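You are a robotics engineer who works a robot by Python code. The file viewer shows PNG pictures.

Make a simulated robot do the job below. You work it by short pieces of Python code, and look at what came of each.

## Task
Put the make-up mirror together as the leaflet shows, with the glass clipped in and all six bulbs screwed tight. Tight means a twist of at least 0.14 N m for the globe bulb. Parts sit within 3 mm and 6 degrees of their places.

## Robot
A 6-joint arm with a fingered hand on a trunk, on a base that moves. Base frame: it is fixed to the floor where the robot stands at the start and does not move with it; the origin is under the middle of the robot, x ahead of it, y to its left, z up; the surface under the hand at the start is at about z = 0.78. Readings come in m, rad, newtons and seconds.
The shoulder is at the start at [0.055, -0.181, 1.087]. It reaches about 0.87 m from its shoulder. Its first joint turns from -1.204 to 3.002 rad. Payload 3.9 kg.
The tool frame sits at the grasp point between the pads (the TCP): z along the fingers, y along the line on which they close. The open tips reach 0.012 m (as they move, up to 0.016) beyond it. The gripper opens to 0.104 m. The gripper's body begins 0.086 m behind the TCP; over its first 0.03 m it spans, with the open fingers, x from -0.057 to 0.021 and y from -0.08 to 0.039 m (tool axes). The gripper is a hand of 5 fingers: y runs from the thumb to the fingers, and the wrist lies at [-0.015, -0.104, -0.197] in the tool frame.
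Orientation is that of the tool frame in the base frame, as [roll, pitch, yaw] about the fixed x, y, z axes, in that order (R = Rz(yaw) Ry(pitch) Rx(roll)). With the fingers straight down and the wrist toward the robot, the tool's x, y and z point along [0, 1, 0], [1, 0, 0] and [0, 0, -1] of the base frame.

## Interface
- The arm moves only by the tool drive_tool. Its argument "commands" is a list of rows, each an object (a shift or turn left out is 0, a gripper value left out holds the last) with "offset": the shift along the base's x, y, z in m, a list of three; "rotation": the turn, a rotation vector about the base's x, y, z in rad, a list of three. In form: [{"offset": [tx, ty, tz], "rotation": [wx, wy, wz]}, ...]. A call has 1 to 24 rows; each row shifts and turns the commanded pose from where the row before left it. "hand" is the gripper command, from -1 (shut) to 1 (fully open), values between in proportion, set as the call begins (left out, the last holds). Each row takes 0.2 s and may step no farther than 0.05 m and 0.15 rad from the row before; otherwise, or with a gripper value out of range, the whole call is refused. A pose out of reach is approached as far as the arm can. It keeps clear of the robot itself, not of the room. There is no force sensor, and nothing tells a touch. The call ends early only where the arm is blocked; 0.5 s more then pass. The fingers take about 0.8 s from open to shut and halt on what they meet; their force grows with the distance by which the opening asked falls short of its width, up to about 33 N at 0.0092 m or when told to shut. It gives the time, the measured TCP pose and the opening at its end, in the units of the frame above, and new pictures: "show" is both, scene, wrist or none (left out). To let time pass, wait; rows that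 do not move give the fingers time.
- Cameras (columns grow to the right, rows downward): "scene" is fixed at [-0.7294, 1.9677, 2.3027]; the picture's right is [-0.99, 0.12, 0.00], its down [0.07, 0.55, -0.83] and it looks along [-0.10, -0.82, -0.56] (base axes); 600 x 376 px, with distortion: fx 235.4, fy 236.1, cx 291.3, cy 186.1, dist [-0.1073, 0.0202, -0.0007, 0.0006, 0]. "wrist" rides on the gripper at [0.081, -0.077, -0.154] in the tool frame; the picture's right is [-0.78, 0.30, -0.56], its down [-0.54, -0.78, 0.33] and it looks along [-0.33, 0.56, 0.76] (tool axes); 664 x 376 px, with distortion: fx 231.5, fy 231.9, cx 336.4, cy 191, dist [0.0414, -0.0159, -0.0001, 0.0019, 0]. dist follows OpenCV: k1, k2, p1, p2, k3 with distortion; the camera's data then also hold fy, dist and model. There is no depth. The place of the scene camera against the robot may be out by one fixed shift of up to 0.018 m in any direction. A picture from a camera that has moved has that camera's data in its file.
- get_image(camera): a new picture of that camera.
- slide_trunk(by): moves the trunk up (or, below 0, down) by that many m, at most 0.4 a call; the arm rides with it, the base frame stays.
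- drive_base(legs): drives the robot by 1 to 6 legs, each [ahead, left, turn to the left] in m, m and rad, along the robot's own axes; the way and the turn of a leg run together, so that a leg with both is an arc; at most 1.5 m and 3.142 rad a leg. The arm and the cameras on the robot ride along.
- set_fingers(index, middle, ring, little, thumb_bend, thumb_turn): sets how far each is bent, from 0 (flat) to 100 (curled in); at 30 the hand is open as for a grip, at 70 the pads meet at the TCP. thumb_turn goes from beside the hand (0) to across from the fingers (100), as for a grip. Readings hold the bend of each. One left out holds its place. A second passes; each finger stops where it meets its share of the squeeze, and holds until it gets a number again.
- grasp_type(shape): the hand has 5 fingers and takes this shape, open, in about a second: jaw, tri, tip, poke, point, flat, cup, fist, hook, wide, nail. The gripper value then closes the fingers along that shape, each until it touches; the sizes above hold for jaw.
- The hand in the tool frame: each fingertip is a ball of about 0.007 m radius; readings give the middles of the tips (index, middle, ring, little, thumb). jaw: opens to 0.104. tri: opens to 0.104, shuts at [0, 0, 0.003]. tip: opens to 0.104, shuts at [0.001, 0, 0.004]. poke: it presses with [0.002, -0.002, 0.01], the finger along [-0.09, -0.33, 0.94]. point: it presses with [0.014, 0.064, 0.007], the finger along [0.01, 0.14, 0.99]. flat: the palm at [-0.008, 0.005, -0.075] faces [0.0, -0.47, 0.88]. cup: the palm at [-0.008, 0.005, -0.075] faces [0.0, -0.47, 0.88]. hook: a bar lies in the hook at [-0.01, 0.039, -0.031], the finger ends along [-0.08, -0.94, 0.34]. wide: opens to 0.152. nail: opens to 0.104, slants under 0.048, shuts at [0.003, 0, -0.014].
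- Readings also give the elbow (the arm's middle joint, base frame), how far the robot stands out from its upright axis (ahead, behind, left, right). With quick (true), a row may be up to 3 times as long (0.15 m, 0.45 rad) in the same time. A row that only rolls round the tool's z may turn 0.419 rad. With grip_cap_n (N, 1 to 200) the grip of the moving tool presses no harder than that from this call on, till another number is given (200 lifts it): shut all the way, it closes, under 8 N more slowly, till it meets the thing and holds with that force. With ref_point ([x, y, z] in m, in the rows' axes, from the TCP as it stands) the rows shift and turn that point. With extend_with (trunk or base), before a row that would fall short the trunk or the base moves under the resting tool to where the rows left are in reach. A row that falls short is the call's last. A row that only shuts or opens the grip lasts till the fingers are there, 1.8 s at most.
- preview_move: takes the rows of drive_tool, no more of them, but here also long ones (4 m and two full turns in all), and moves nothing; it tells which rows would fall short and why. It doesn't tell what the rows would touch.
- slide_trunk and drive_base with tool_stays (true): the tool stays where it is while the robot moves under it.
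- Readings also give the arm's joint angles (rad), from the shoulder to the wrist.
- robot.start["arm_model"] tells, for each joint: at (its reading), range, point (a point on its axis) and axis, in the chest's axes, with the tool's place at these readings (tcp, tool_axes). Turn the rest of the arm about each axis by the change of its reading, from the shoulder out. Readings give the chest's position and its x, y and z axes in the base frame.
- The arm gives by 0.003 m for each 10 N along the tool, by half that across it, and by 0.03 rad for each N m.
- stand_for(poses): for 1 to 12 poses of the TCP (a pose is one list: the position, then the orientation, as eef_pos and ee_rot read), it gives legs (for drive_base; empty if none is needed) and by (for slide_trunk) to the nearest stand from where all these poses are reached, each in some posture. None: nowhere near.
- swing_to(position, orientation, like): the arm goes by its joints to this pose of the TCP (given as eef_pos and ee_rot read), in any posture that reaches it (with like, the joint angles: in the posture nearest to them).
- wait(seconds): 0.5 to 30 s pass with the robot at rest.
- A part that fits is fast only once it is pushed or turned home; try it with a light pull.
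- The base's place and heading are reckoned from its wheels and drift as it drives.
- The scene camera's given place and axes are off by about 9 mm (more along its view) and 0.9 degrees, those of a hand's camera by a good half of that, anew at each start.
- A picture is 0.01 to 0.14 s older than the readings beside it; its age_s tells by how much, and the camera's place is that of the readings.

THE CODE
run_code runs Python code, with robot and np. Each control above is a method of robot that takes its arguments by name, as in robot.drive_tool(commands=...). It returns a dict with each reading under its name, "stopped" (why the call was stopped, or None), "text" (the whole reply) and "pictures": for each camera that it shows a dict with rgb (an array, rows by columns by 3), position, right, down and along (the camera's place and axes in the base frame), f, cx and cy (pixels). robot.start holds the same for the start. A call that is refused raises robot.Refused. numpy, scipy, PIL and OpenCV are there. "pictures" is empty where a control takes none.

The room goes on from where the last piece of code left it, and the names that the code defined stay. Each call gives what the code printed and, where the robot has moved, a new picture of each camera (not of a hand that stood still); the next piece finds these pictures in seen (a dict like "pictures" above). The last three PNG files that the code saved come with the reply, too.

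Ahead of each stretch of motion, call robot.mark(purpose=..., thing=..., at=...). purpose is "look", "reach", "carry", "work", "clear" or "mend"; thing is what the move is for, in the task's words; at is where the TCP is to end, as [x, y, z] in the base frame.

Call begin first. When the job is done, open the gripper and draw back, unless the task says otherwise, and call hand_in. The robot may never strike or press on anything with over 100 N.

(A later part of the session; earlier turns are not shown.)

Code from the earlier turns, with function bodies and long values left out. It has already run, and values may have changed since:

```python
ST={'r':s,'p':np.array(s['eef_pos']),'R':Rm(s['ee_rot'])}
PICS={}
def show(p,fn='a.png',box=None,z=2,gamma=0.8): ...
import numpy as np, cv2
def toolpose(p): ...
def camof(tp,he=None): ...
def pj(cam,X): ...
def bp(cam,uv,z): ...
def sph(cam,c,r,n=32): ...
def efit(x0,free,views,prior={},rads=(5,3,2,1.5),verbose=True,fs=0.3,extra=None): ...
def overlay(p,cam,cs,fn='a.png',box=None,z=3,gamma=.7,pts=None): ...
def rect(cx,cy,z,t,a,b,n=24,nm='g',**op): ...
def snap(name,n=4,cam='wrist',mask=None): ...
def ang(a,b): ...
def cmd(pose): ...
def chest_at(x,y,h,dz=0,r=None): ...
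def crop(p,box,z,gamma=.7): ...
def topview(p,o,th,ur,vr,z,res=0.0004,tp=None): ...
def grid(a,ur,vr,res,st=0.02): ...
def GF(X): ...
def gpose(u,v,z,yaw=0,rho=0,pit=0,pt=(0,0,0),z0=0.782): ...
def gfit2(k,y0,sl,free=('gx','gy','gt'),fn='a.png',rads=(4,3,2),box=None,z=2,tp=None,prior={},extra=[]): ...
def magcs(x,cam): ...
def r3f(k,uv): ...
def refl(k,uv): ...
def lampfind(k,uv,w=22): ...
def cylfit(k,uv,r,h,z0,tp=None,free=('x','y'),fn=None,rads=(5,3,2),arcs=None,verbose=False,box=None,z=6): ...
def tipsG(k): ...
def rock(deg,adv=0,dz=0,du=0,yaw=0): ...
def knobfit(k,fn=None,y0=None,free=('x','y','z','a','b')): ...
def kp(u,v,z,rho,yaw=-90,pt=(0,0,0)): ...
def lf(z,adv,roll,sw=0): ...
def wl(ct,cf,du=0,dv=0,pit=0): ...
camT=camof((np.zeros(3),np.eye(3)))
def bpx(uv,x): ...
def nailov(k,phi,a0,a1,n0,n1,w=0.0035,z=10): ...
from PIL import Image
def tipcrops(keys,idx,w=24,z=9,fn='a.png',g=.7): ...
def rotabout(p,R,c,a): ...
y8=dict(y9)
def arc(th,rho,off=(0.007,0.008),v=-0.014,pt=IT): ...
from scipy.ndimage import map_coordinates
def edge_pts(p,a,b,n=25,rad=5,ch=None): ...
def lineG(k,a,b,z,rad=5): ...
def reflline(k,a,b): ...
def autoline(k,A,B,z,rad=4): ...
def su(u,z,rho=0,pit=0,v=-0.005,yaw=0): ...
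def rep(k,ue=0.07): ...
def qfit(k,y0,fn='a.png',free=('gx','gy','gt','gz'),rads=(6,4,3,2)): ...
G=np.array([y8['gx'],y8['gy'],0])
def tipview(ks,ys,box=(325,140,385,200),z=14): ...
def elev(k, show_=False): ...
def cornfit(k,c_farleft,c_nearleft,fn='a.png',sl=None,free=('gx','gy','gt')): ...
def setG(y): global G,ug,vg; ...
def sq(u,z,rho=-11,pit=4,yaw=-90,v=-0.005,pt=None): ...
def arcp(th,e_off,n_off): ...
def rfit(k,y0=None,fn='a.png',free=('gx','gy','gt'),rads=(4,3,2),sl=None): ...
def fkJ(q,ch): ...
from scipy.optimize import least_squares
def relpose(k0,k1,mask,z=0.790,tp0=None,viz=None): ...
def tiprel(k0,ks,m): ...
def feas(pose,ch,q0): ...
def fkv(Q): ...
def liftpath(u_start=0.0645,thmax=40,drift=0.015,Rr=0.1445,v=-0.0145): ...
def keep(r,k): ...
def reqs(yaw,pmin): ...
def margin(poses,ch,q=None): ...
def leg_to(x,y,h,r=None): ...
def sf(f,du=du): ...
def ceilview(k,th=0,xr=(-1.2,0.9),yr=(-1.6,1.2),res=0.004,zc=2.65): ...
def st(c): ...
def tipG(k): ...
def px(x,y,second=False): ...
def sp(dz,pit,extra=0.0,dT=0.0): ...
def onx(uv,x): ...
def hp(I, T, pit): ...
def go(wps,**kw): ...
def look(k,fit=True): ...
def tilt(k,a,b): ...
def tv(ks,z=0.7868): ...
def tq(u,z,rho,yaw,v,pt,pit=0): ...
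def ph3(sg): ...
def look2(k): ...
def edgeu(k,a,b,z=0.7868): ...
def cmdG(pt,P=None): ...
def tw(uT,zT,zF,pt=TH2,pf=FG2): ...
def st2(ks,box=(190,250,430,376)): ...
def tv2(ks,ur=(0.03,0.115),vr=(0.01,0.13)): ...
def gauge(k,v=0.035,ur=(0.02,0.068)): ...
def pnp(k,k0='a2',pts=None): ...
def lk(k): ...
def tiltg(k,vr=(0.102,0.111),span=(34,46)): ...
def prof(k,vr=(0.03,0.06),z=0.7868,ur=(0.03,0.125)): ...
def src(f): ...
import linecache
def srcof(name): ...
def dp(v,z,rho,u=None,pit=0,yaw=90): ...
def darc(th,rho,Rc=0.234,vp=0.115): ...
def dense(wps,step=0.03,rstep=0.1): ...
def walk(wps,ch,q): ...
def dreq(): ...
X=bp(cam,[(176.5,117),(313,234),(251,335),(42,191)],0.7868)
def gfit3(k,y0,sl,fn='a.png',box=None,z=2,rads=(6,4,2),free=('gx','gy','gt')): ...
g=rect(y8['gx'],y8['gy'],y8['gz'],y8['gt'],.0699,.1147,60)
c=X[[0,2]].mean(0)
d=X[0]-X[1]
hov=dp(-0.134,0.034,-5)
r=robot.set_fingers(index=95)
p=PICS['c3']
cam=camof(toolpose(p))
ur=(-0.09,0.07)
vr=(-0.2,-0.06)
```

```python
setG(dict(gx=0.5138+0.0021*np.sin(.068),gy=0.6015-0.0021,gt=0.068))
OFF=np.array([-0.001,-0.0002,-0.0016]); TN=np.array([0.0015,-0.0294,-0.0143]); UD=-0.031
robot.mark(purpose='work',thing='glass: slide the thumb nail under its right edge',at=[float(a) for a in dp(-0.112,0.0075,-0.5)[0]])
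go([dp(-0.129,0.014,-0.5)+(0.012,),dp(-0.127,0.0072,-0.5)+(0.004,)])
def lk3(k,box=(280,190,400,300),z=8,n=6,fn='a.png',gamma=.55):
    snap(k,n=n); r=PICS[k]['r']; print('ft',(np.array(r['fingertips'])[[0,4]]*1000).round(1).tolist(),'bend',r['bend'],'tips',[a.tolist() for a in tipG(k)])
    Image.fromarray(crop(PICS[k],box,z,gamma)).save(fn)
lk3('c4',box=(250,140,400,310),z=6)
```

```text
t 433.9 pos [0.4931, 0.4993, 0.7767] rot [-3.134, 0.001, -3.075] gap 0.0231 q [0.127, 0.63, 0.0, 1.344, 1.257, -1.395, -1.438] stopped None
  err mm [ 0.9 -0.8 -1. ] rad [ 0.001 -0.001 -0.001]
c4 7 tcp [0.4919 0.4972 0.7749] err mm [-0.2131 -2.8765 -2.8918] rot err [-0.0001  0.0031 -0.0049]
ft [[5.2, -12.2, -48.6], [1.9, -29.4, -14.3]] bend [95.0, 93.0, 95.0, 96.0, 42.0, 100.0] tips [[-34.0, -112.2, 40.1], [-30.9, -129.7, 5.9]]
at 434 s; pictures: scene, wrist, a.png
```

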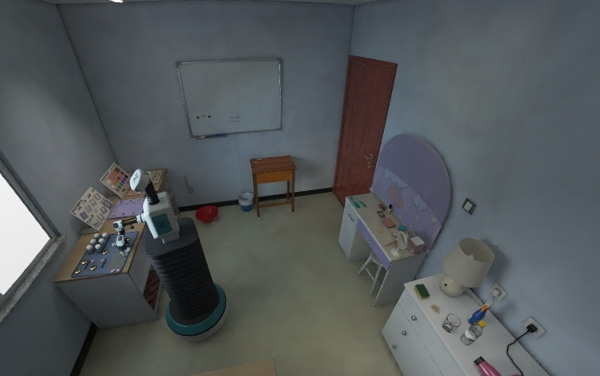

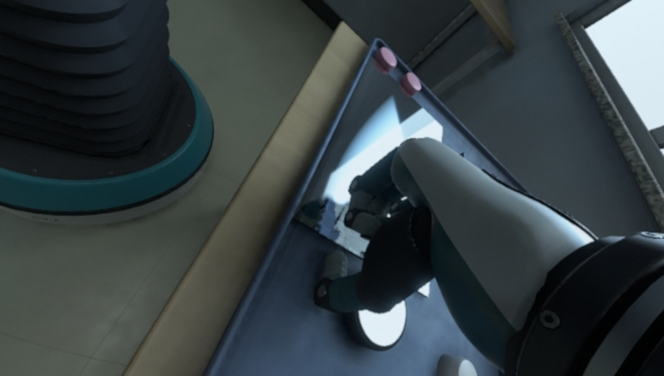

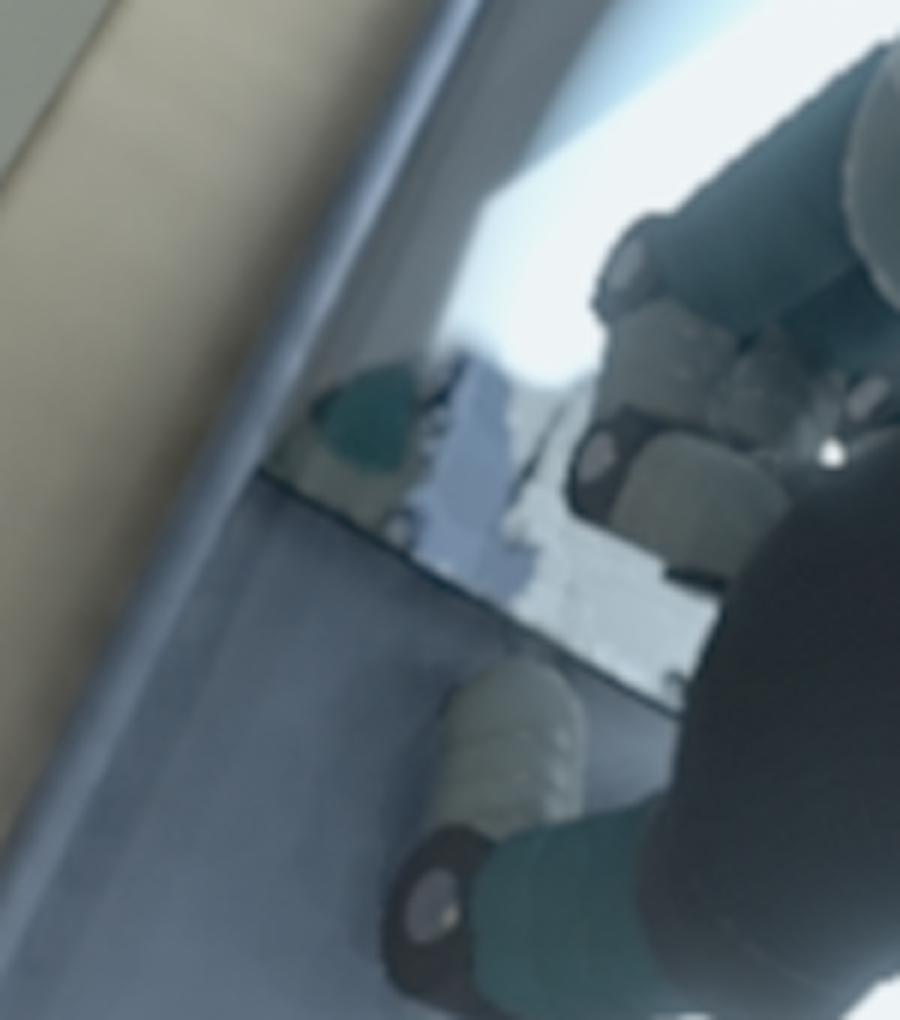

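```python
def tshift(k0,k1,c=(321.7,290.6),h=7):
    g=lambda k:np.log(PICS[k]['rgb'].mean(2)+5).astype(np.float32)
    a,b=g(k0),g(k1); ys,xs=np.mgrid[-h:h+1,-h:h+1]; m=xs**2+ys**2<=h*h; xs=xs[m]+c[0]; ys=ys[m]+c[1]
    A=map_coordinates(a,[ys,xs],order=3); A=(A-A.mean())/A.std()
    def f(d):
        B=map_coordinates(b,[ys+d[1],xs+d[0]],order=3); return (B-B.mean())/B.std()-A
    s=least_squares(f,[0.,0.]); return s.x.round(2),np.sqrt(np.mean(s.fun**2)).round(2)
print(tshift('c3','c4',h=6))
print(pj(camT,np.array([[0.0095,-0.0523,-0.0251],[0.0095,-0.0523,-0.0261],[0.0095,-0.0533,-0.0251]])))
for k in ('c3','c4'):
    p=PICS[k]; cam=camof(toolpose(p)); print(k,GF(cam[0]).round(4))
print(edgeu('c4',(296,220),(360,257)))
print(edgeu('c3',(416,92),(437,120)), edgeu('c4',(421,96),(440,123)))
print(edgeu('c3',(436,126),(436,136)))
Image.fromarray(np.hstack([crop(PICS[k],(360,30,470,160),6) for k in ('c3','c4')])).save('a.png')
```

```text
(array([-0.17, -0.2 ]), np.float32(0.16))
[[321.7406 290.5507]
 [322.6194 290.5479]
 [321.1549 292.3344]]
c3 [-0.1034 -0.1711  0.956 ]
c4 [-0.1073 -0.1782  0.9276]
[[ -66.5 -116.6  786.8]
 [  -9.2 -116.5  786.8]]
[[ 19.7 141.3 786.8]
 [ 62.  115.8 786.8]] [[ 21.9 136.7 786.8]
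 [ 60.4 112.3 786.8]]
[[ 67.5 109.8 786.8]
 [ 68.1  90.2 786.8]]
at 434 s; pictures: a.png
```

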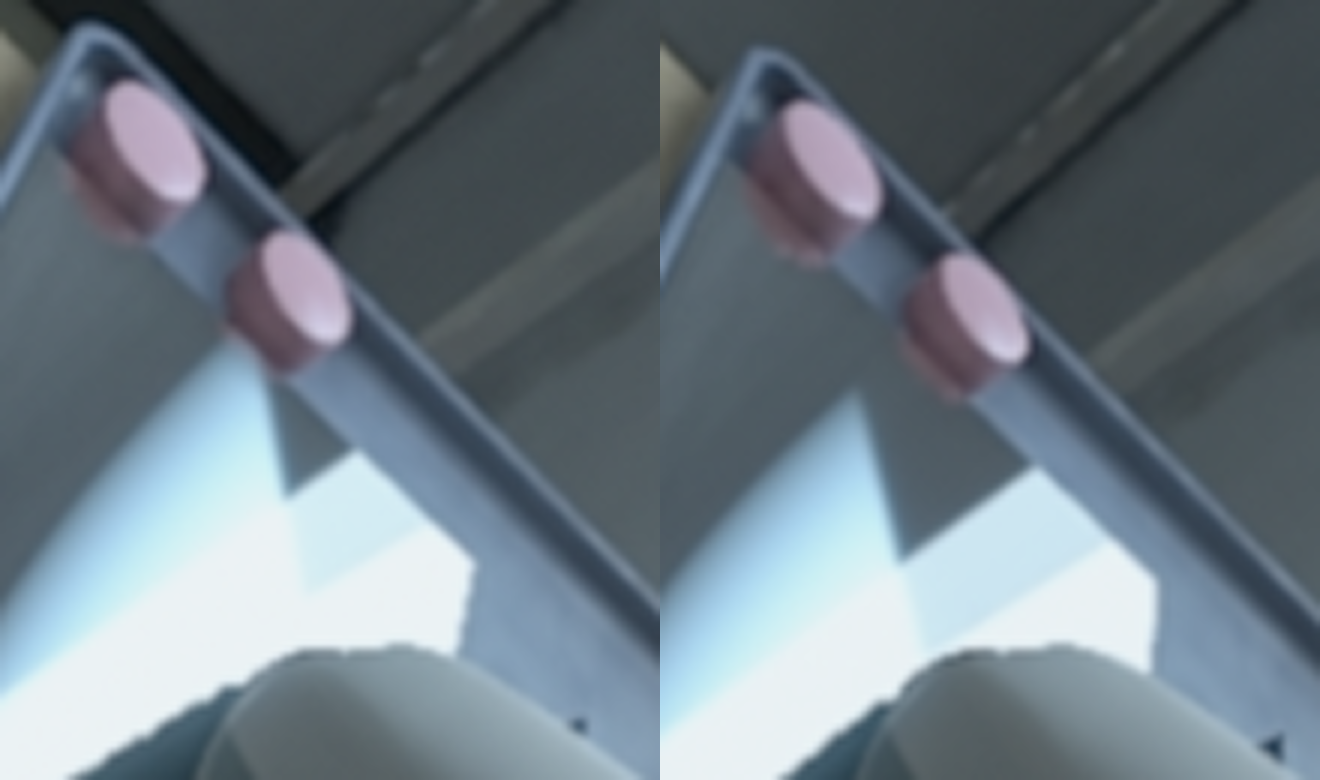

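```python
go([dp(-0.1255,0.0042,-0.5)+(0.004,)])
lk3('c5',box=(250,140,400,310),z=6); print(tshift('c4','c5',h=6),tshift('c4','c5',c=(335,259),h=10)); print(edgeu('c5',(297,222),(360,259)))
```

```text
t 434.3 pos [0.4933, 0.4994, 0.7763] rot [-3.131, 0.002, -3.077] gap 0.0229 q [0.131, 0.627, 0.0, 1.342, 1.25, -1.395, -1.438] stopped None
  err mm [ 1.3 -2.2  1.6] rad [-0.002 -0.002 -0.003]
c5 7 tcp [0.4914 0.4969 0.776 ] err mm [-0.672 -4.699  1.248] rot err [-0.002   0.0004 -0.0052]
ft [[5.2, -12.2, -48.6], [1.9, -29.4, -14.3]] bend [95.0, 93.0, 95.0, 96.0, 42.0, 100.0] tips [[-34.7, -112.4, 41.2], [-31.5, -130.0, 7.1]]
(array([-0.25, -0.16]), np.float32(0.15)) (array([-0.06, -0.18]), np.float32(0.14))
[[ -65.4 -116.3  786.8]
 [  -8.  -116.   786.8]]
at 434 s; pictures: scene, wrist, a.png
```

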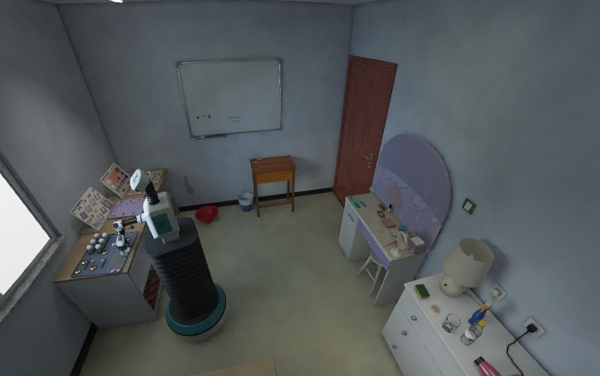

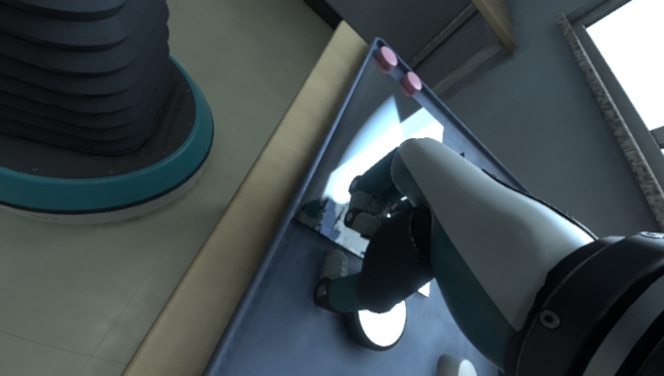

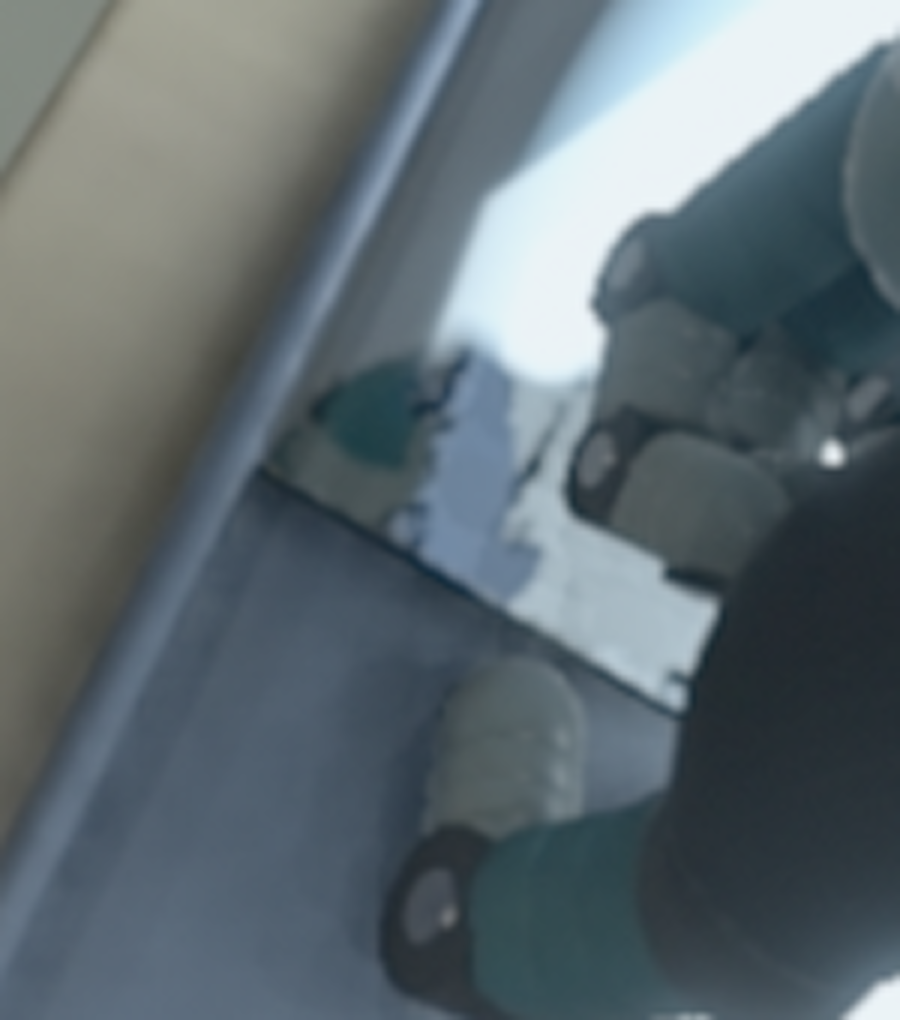

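```python
go([dp(-0.1145,0.0047,-0.5)+(0.003,)])
lk3('c6',box=(250,140,400,310),z=6); print(tshift('c5','c6',h=6),tshift('c5','c6',c=(335,259),h=10))
def egap(k,a=None,b=None,z=0.7868):
    # distance of the glass edge from the thumb centre along tool y, from the picture alone
    p=PICS[k]; cam=camof(toolpose(p)); uv=edge_pts(p,a,b,rad=4); t,R=toolpose(p); X=(bp(cam,uv,t[2]+(R@TN)[2]-0.0035)-t)@R
    c=np.polyfit(X[:,0],X[:,1],1); return round((np.polyval(c,TN[0])-TN[1])*1000,2),round(c[0],4)
print(egap('c4',(296,220),(360,257)),egap('c5',(296,220),(360,257)))
```

```text
t 435.4 pos [0.4931, 0.5099, 0.7759] rot [-3.127, 0.006, -3.075] gap 0.0227 q [0.131, 0.604, 0.0, 1.363, 1.22, -1.398, -1.415] stopped None
  err mm [ 1.8 -2.7  0.7] rad [-0.005 -0.006 -0.001]
c6 7 tcp [0.4908 0.5086 0.7761] err mm [-0.5185 -3.933   0.8104] rot err [-0.006  -0.0007 -0.0043]
ft [[5.2, -12.2, -48.6], [1.9, -29.4, -14.3]] bend [95.0, 93.0, 95.0, 96.0, 42.0, 100.0] tips [[-34.5, -100.4, 41.3], [-31.3, -118.2, 7.3]]
(array([0.45, 0.7 ]), np.float32(0.22)) (array([-0.19,  1.19]), np.float32(0.24))
(np.float64(13.59), np.float64(-0.0049)) (np.float64(13.76), np.float64(-0.0065))
at 435 s; pictures: scene, wrist, a.png
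```

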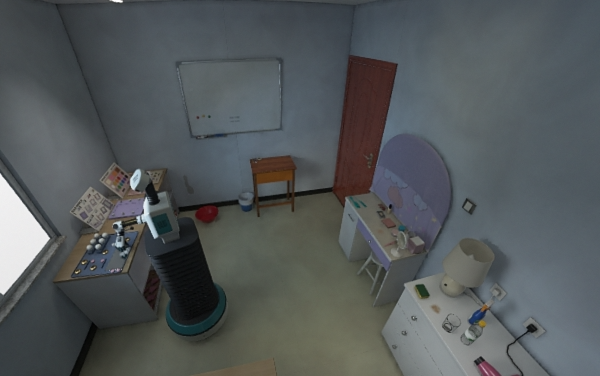

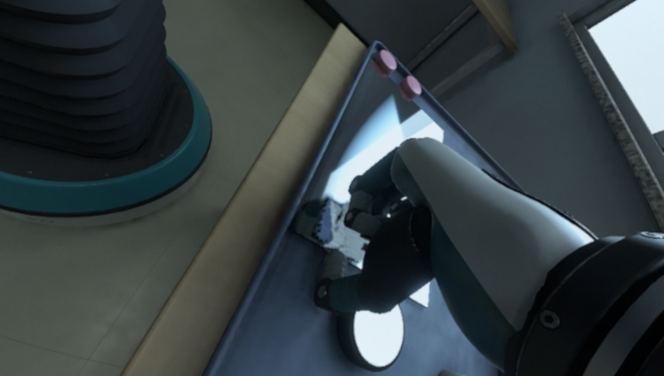

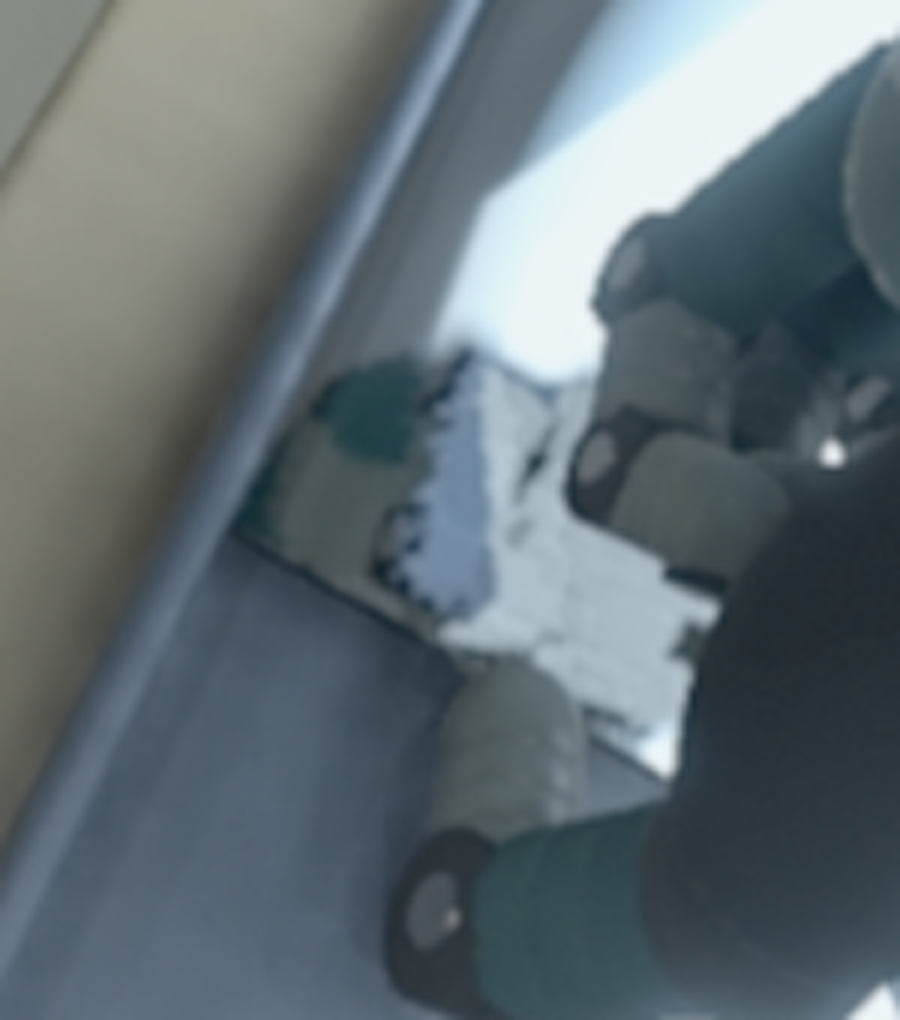

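```python
print(egap('c6',(291,231),(322,249)), egap('c6',(349,264),(360,270)))
print(edgeu('c6',(291,231),(322,249)),edgeu('c6',(428,110),(441,124)),edgeu('c5',(428,110),(440,123)))
Image.fromarray(np.hstack([crop(PICS[k],(340,30,460,200),5,.8) for k in ('c5','c6')])).save('a.png')
Image.fromarray(np.hstack([crop(PICS[k],(305,230,375,290),10,.55) for k in ('c5','c6')])).save('b.png')
```

```text
(np.float64(6.21), np.float64(-0.0249)) (np.float64(5.97), np.float64(0.0074))
[[ -66.5 -113.6  786.8]
 [ -40.5 -111.7  786.8]] [[ 31.4 118.5 786.8]
 [ 59.7 118.3 786.8]] [[ 34.9 115.2 786.8]
 [ 61.9 115.5 786.8]]
at 435 s; pictures: a.png, b.png
```

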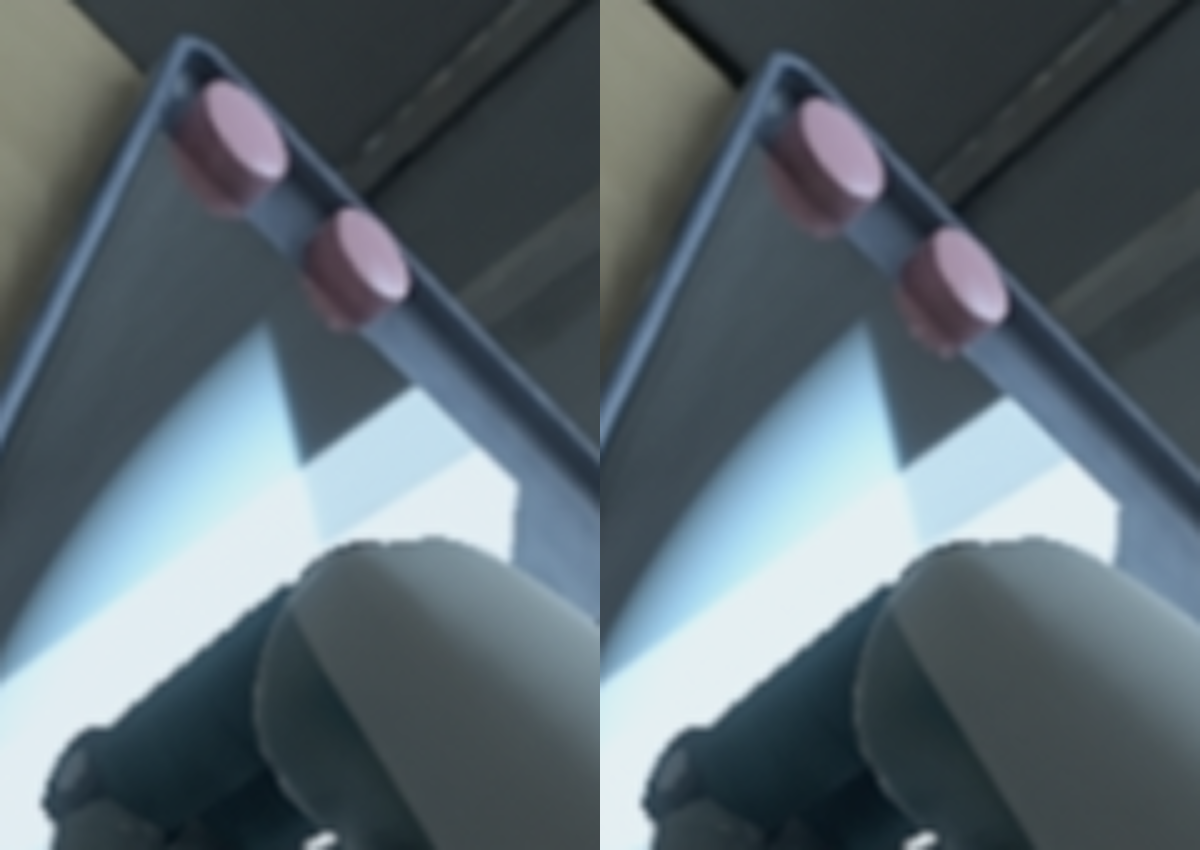

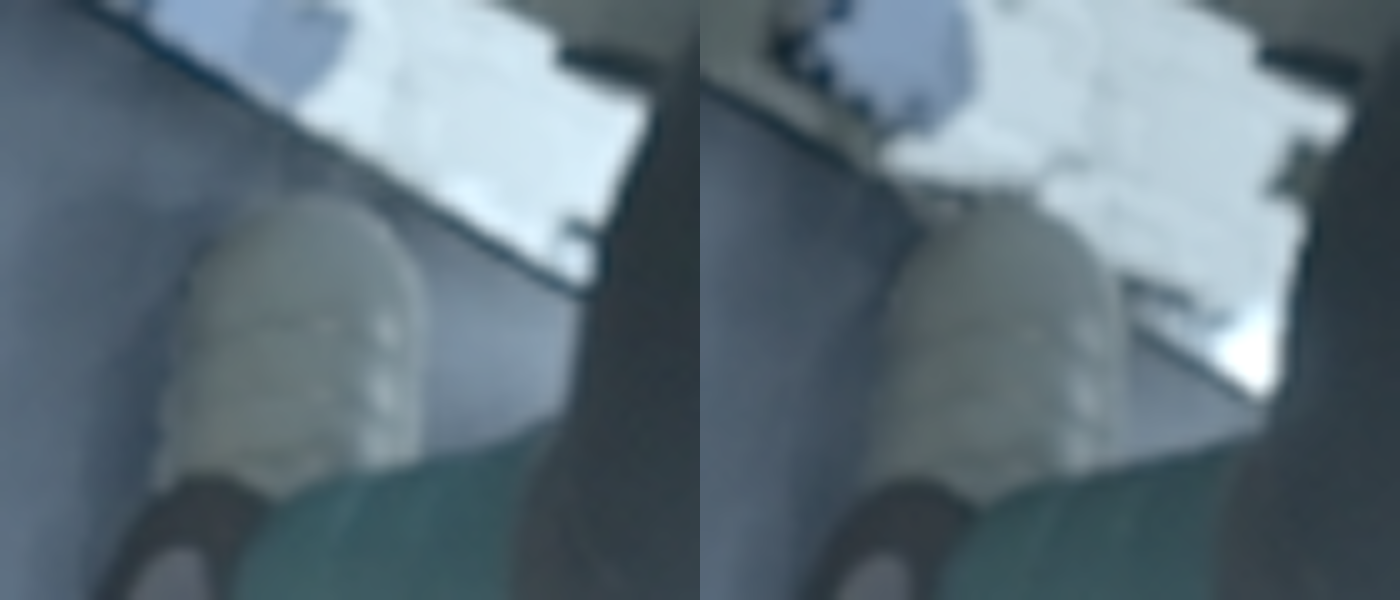

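```python
go([dp(-0.1135,0.0005,-0.5)+(0.004,),dp(-0.1045,0.0005,-0.5)+(0.003,)])
lk3('c7',box=(250,140,400,310),z=6); print(tshift('c5','c7',h=6),tshift('c5','c7',c=(333,266),h=6))
print(egap('c7',(291,231),(322,249)), egap('c7',(349,264),(360,270)))
print(edgeu('c7',(291,231),(322,249)),edgeu('c7',(428,110),(441,124)))
Image.fromarray(np.hstack([crop(PICS[k],(340,30,460,200),5,.8) for k in ('c6','c7')])).save('b.png')
```

```text
t 436.9 pos [0.4923, 0.5183, 0.7759] rot [-3.123, 0.006, -3.074] gap 0.0236 q [0.136, 0.581, 0.0, 1.375, 1.187, -1.401, -1.401] stopped None
  err mm [ 1.7 -4.2  4.9] rad [-0.009 -0.007 -0.   ]
c7 7 tcp [0.4899 0.5168 0.7763] err mm [-0.7237 -5.7611  5.2721] rot err [-0.0124 -0.0043 -0.0038]
ft [[5.2, -12.2, -48.6], [1.9, -29.4, -14.3]] bend [95.0, 93.0, 95.0, 96.0, 41.0, 100.0] tips [[-35.0, -91.9, 41.6], [-31.7, -109.9, 7.7]]
(array([-0.33,  1.47]), np.float32(0.25)) (array([-0.66,  0.97]), np.float32(0.28))
(np.float64(5.77), np.float64(-0.0529)) (np.float64(5.03), np.float64(0.0267))
[[ -66.8 -106.1  786.8]
 [ -40.4 -102.   786.8]] [[ 30.2 125.5 786.8]
 [ 58.2 125.  786.8]]
at 437 s; pictures: scene, wrist, a.png, b.png
```

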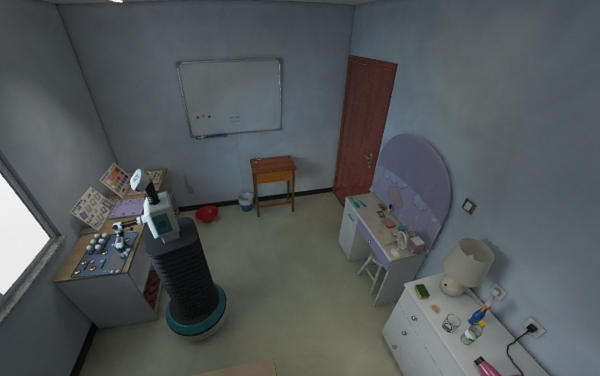

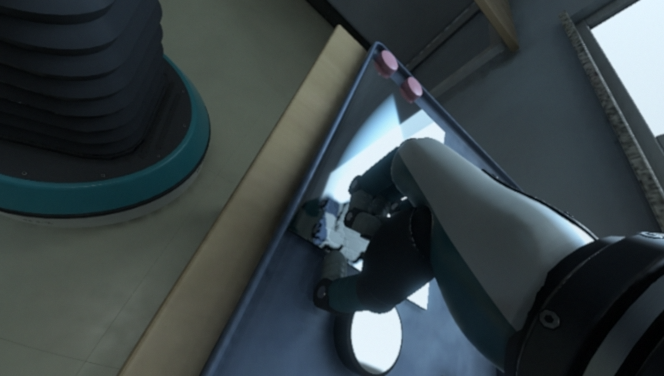

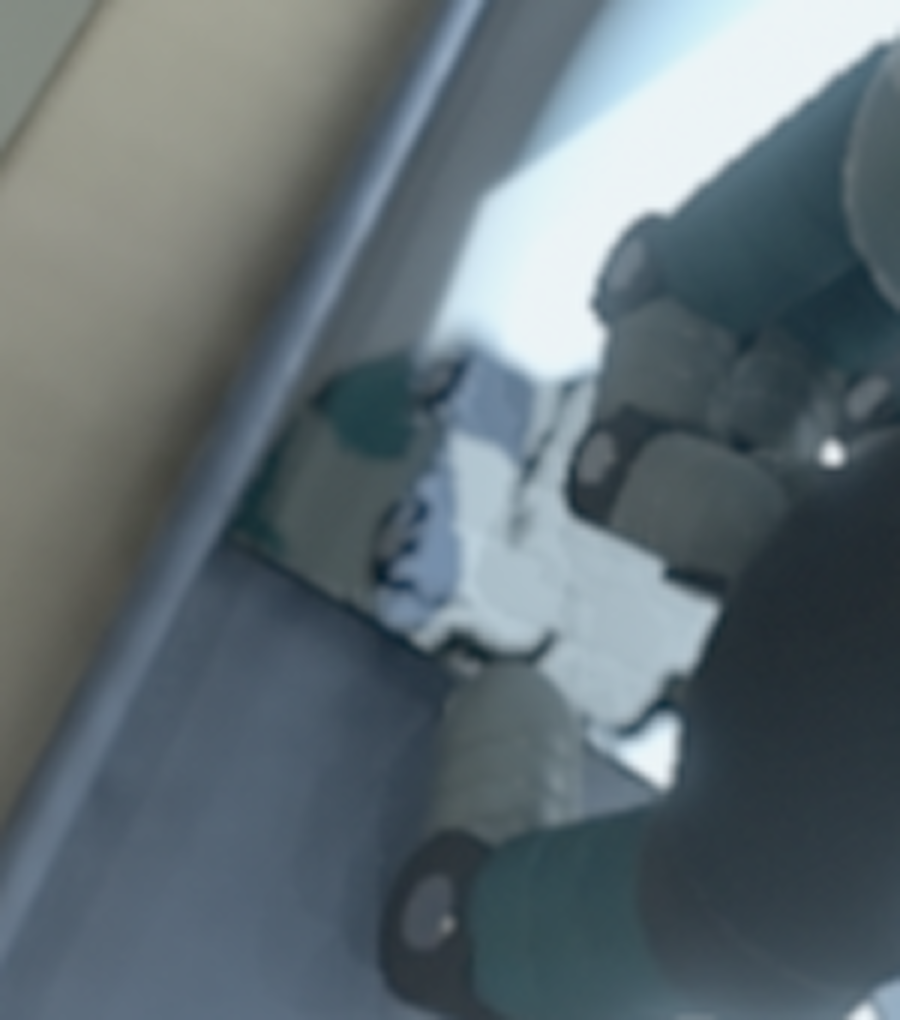

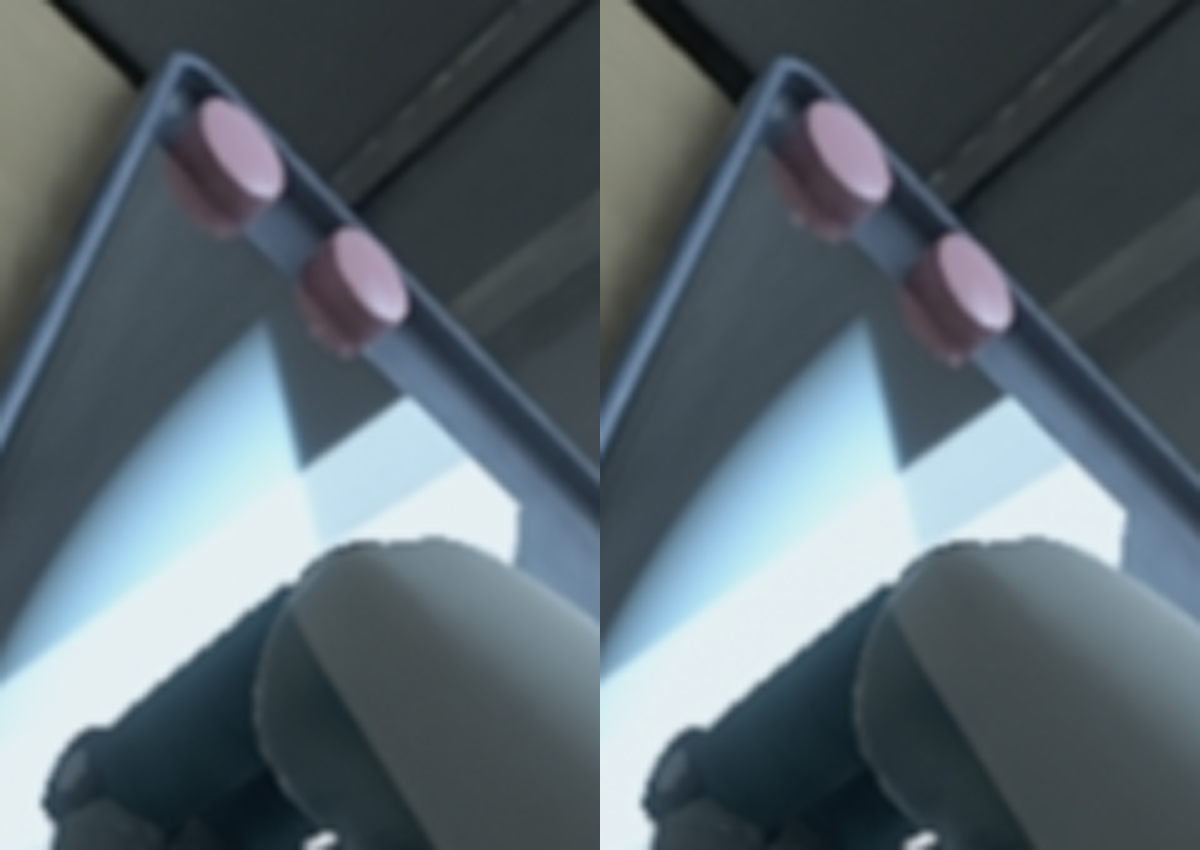

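```python
go([dp(-0.1040,0.007,-0.5)+(0.003,),dp(-0.1025,0.018,-0.5)+(0.003,)])
lk3('c8',box=(250,140,400,310),z=6); print(tshift('c5','c8',h=6),tshift('c5','c8',c=(333,266),h=6))
Image.fromarray(np.hstack([crop(PICS[k],(340,30,460,200),5,.8) for k in ('c7','c8')])).save('b.png')
```

```text
t 438.6 pos [0.4913, 0.5244, 0.7858] rot [-3.134, 0.001, -3.076] gap 0.023 q [0.12, 0.597, 0.0, 1.426, 1.211, -1.412, -1.361] stopped None
  err mm [ 0.8 -0.1 -2.7] rad [ 0.001 -0.001 -0.002]
c8 7 tcp [0.4889 0.5224 0.7858] err mm [-1.6197 -2.1008 -2.7054] rot err [-0.0001  0.0047 -0.0033]
ft [[5.2, -12.2, -48.6], [1.9, -29.4, -14.3]] bend [95.0, 93.0, 95.0, 96.0, 42.0, 100.0] tips [[-35.3, -86.9, 51.1], [-32.2, -104.4, 16.9]]
(array([-0.01,  0.79]), np.float32(0.21)) (array([0.14, 0.63]), np.float32(0.28))
at 439 s; pictures: scene, wrist, a.png, b.png
```

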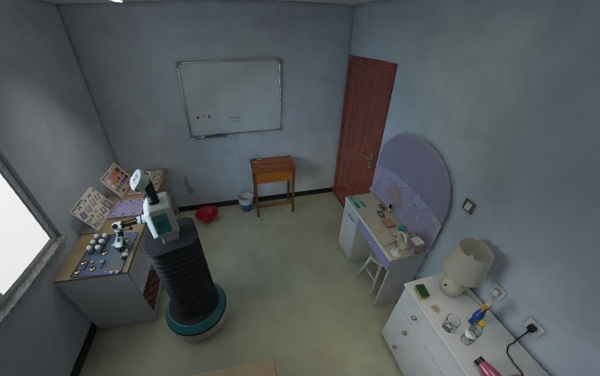

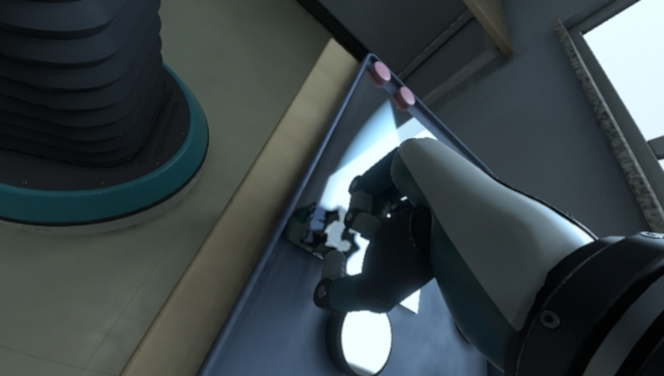

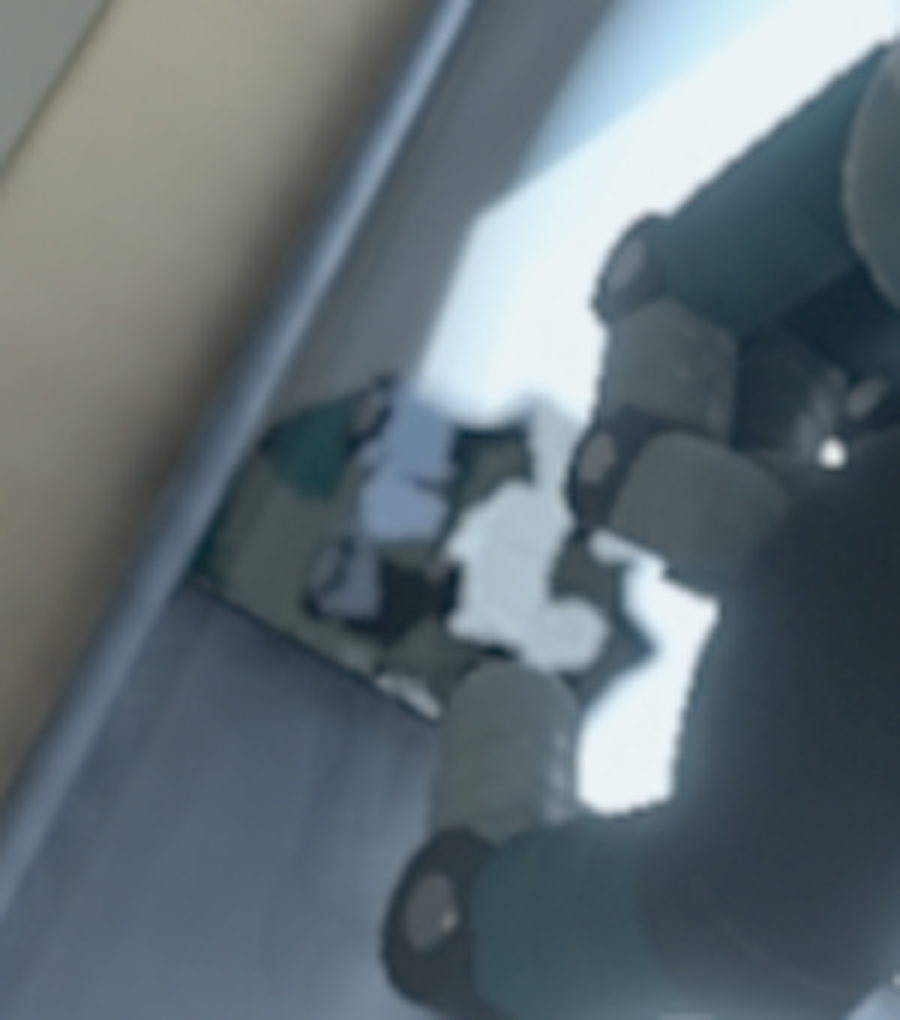

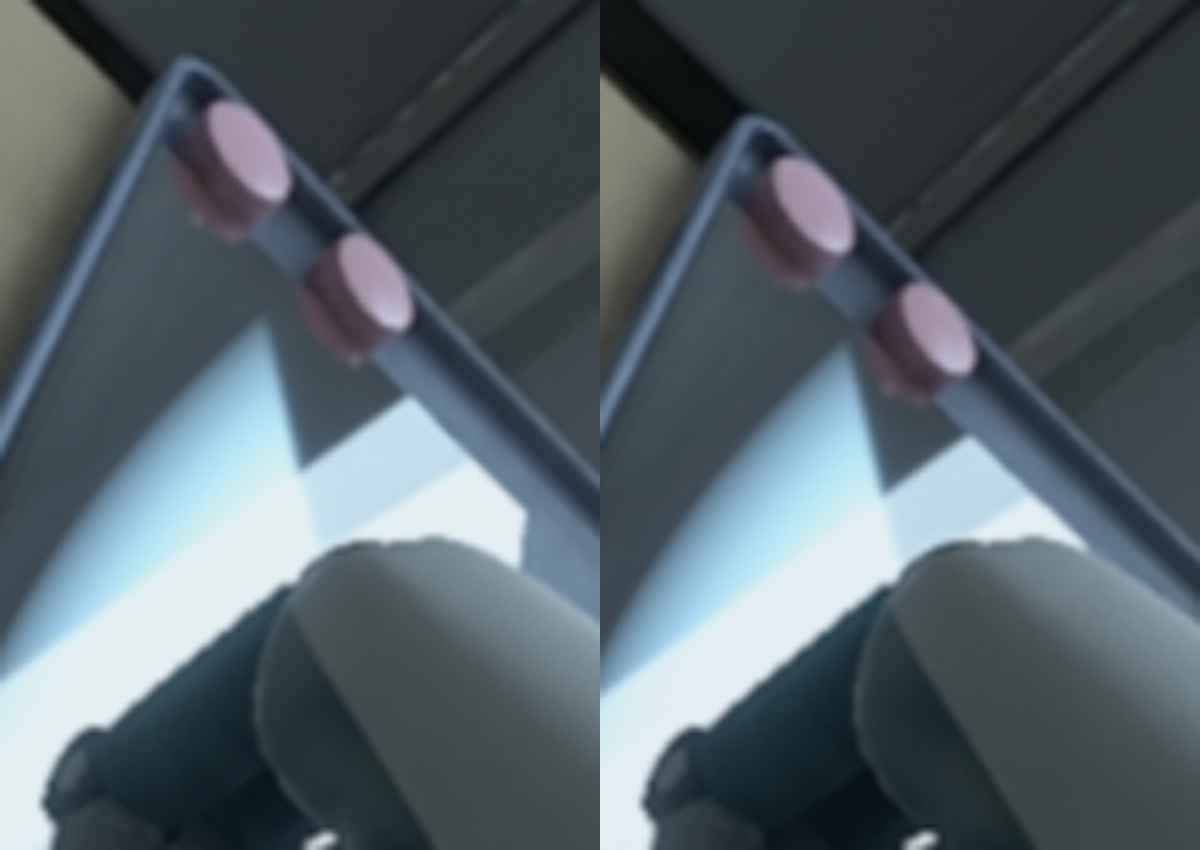

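```python
def tipfit(k,c0,a0,a1,r0=0.0075,n=30):
    p=PICS[k]; 
    def f(x):
        X,T=sph(camT,np.array([x['x'],x['y'],c0[2]]),x['r'],72); uv=pj(camT,X); cc=pj(camT,np.array([[x['x'],x['y'],c0[2]]]))[0]
        if not hasattr(f,'m'):
            an=np.degrees(np.arctan2(-(uv[:,1]-cc[1]),uv[:,0]-cc[0])); f.m=(an>a0)&(an<a1)
        return camT,[('t',X[f.m],T[f.m],dict(thr=1.0))]
    y=efit(dict(x=c0[0],y=c0[1],r=r0),['x','y','r'],[(p,f)],rads=(3,2,1.5))
    return y,overlay(p,camT,f(y)[1],None,box=(312,238,358,284),z=12,gamma=.55)
ims=[]
for k in ('n3','n6','c5'):
    y,a=tipfit(k,(0.0015,-0.029,-0.0147),5,125); ims.append(a)
Image.fromarray(np.hstack(ims)).save('a.png')
ims=[]
for k in ('c2','c1','q0','r9','t1','v1'):
    ft=np.array(PICS[k]['r']['fingertips'][4]); uv=pj(camT,ft[None])[0]; x0,y0=int(uv[0])-22,min(int(uv[1])-20,332)
    ims.append(crop(PICS[k],(x0,y0,x0+44,y0+44),11,.55))
Image.fromarray(np.vstack([np.hstack(ims[:3]),np.hstack(ims[3:])])).save('b.png')
```

```text
n 25 med|r| 0.034 rms 0.04
  x=1.11(0.15) y=-28.75(0.46) r=7.65(0.35)
n 25 med|r| 0.046 rms 0.062
  x=1.48(0.16) y=-28.80(0.46) r=7.71(0.35)
n 25 med|r| 0.097 rms 0.435
  x=0.99(0.37) y=-29.80(0.84) r=8.41(0.68)
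at 439 s; pictures: a.png, b.png
```

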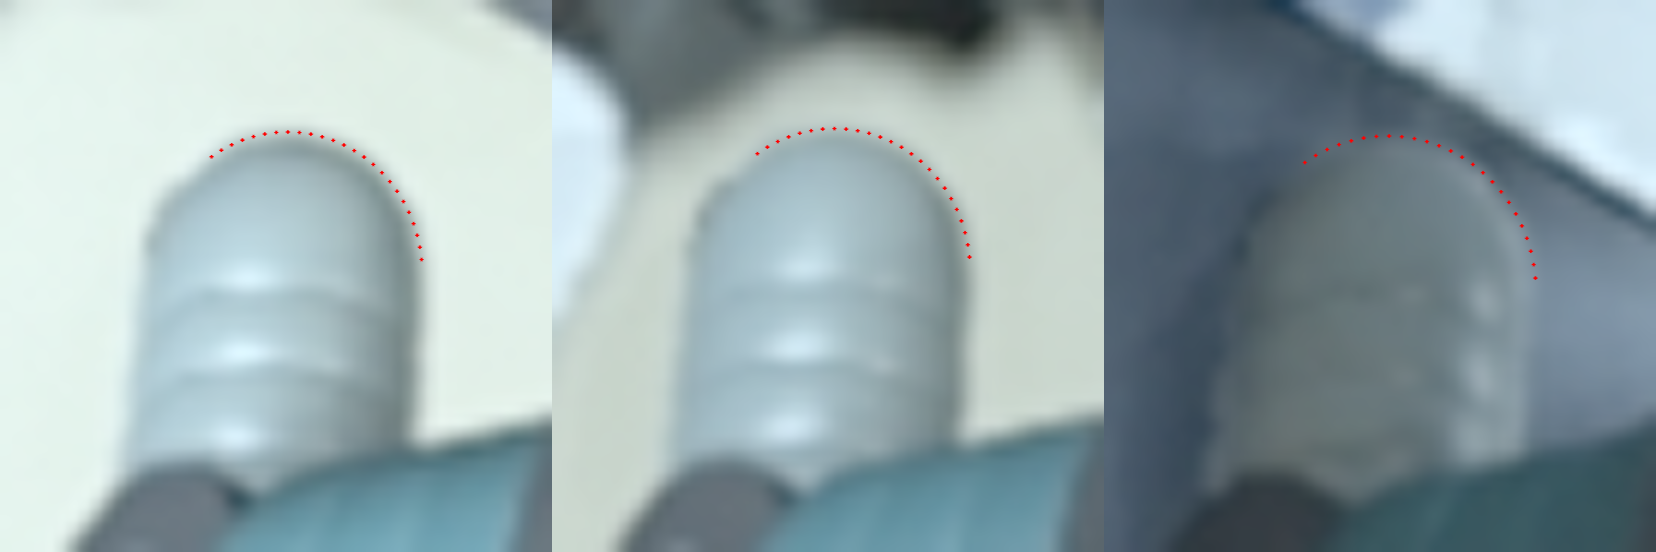

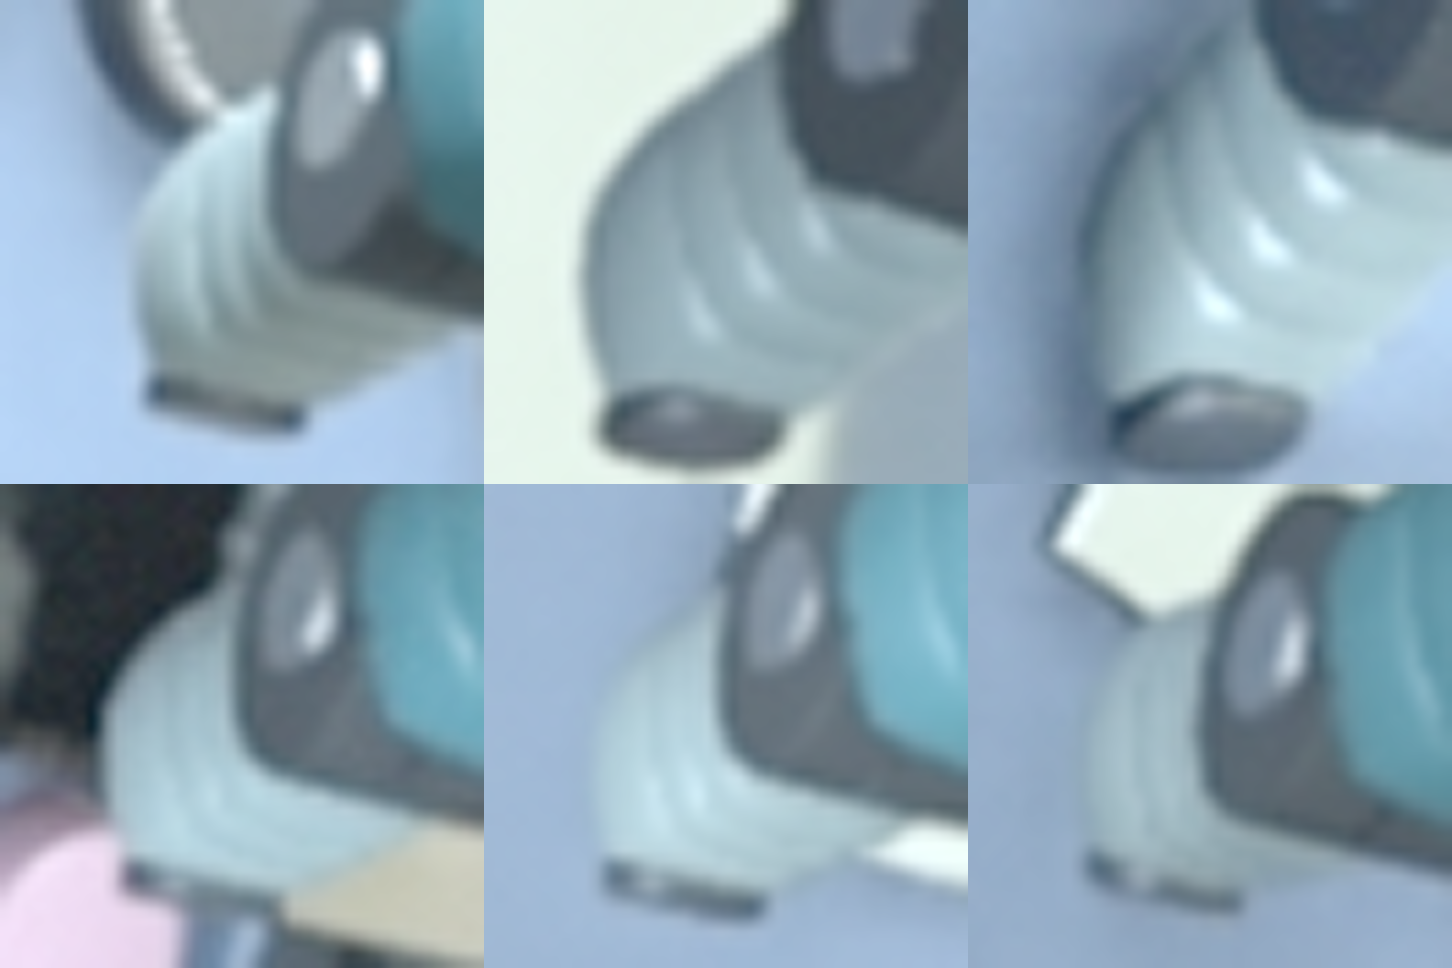

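```python
kk=('m2','g2','g12','w1','x1','c1')
ims=[];BX={}
for k in kk:
    ft=np.array(PICS[k]['r']['fingertips'][4]); uv=pj(camT,ft[None])[0]; x0,y0=int(uv[0])-22,min(int(uv[1])-20,332); BX[k]=(x0,y0); print(k,ft,uv.round(1),x0,y0)
    ims.append(crop(PICS[k],(x0,y0,x0+44,y0+44),11,.55))
Image.fromarray(np.vstack([np.hstack(ims[:3]),np.hstack(ims[3:])])).save('b.png')
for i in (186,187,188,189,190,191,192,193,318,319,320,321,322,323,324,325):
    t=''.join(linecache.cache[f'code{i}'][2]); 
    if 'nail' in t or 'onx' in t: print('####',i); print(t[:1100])
```

```text
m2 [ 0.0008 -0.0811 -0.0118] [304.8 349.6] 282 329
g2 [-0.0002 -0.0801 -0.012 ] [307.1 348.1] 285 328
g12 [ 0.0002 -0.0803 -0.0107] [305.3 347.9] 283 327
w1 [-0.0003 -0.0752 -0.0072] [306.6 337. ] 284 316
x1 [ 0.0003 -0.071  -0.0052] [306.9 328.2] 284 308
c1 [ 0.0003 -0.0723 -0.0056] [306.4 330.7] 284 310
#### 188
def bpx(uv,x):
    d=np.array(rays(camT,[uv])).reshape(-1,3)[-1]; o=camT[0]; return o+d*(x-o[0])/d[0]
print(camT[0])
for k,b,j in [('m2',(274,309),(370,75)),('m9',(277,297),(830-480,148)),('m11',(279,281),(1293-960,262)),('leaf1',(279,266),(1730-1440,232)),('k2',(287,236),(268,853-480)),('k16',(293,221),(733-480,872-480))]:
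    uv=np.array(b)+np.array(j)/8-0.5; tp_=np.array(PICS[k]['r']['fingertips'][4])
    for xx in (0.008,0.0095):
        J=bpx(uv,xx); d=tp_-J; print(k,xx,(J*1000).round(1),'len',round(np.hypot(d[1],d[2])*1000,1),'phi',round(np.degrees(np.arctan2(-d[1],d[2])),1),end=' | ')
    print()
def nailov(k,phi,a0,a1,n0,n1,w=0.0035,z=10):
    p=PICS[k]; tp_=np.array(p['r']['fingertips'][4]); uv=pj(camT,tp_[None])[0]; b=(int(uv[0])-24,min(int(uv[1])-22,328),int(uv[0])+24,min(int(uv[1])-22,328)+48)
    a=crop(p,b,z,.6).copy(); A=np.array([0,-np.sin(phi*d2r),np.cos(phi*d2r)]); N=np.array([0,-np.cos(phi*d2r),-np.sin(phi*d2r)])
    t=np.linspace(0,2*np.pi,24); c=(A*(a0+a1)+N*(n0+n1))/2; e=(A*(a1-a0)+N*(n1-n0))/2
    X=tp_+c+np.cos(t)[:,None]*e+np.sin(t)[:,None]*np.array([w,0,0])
at 439 s; pictures: b.png
```

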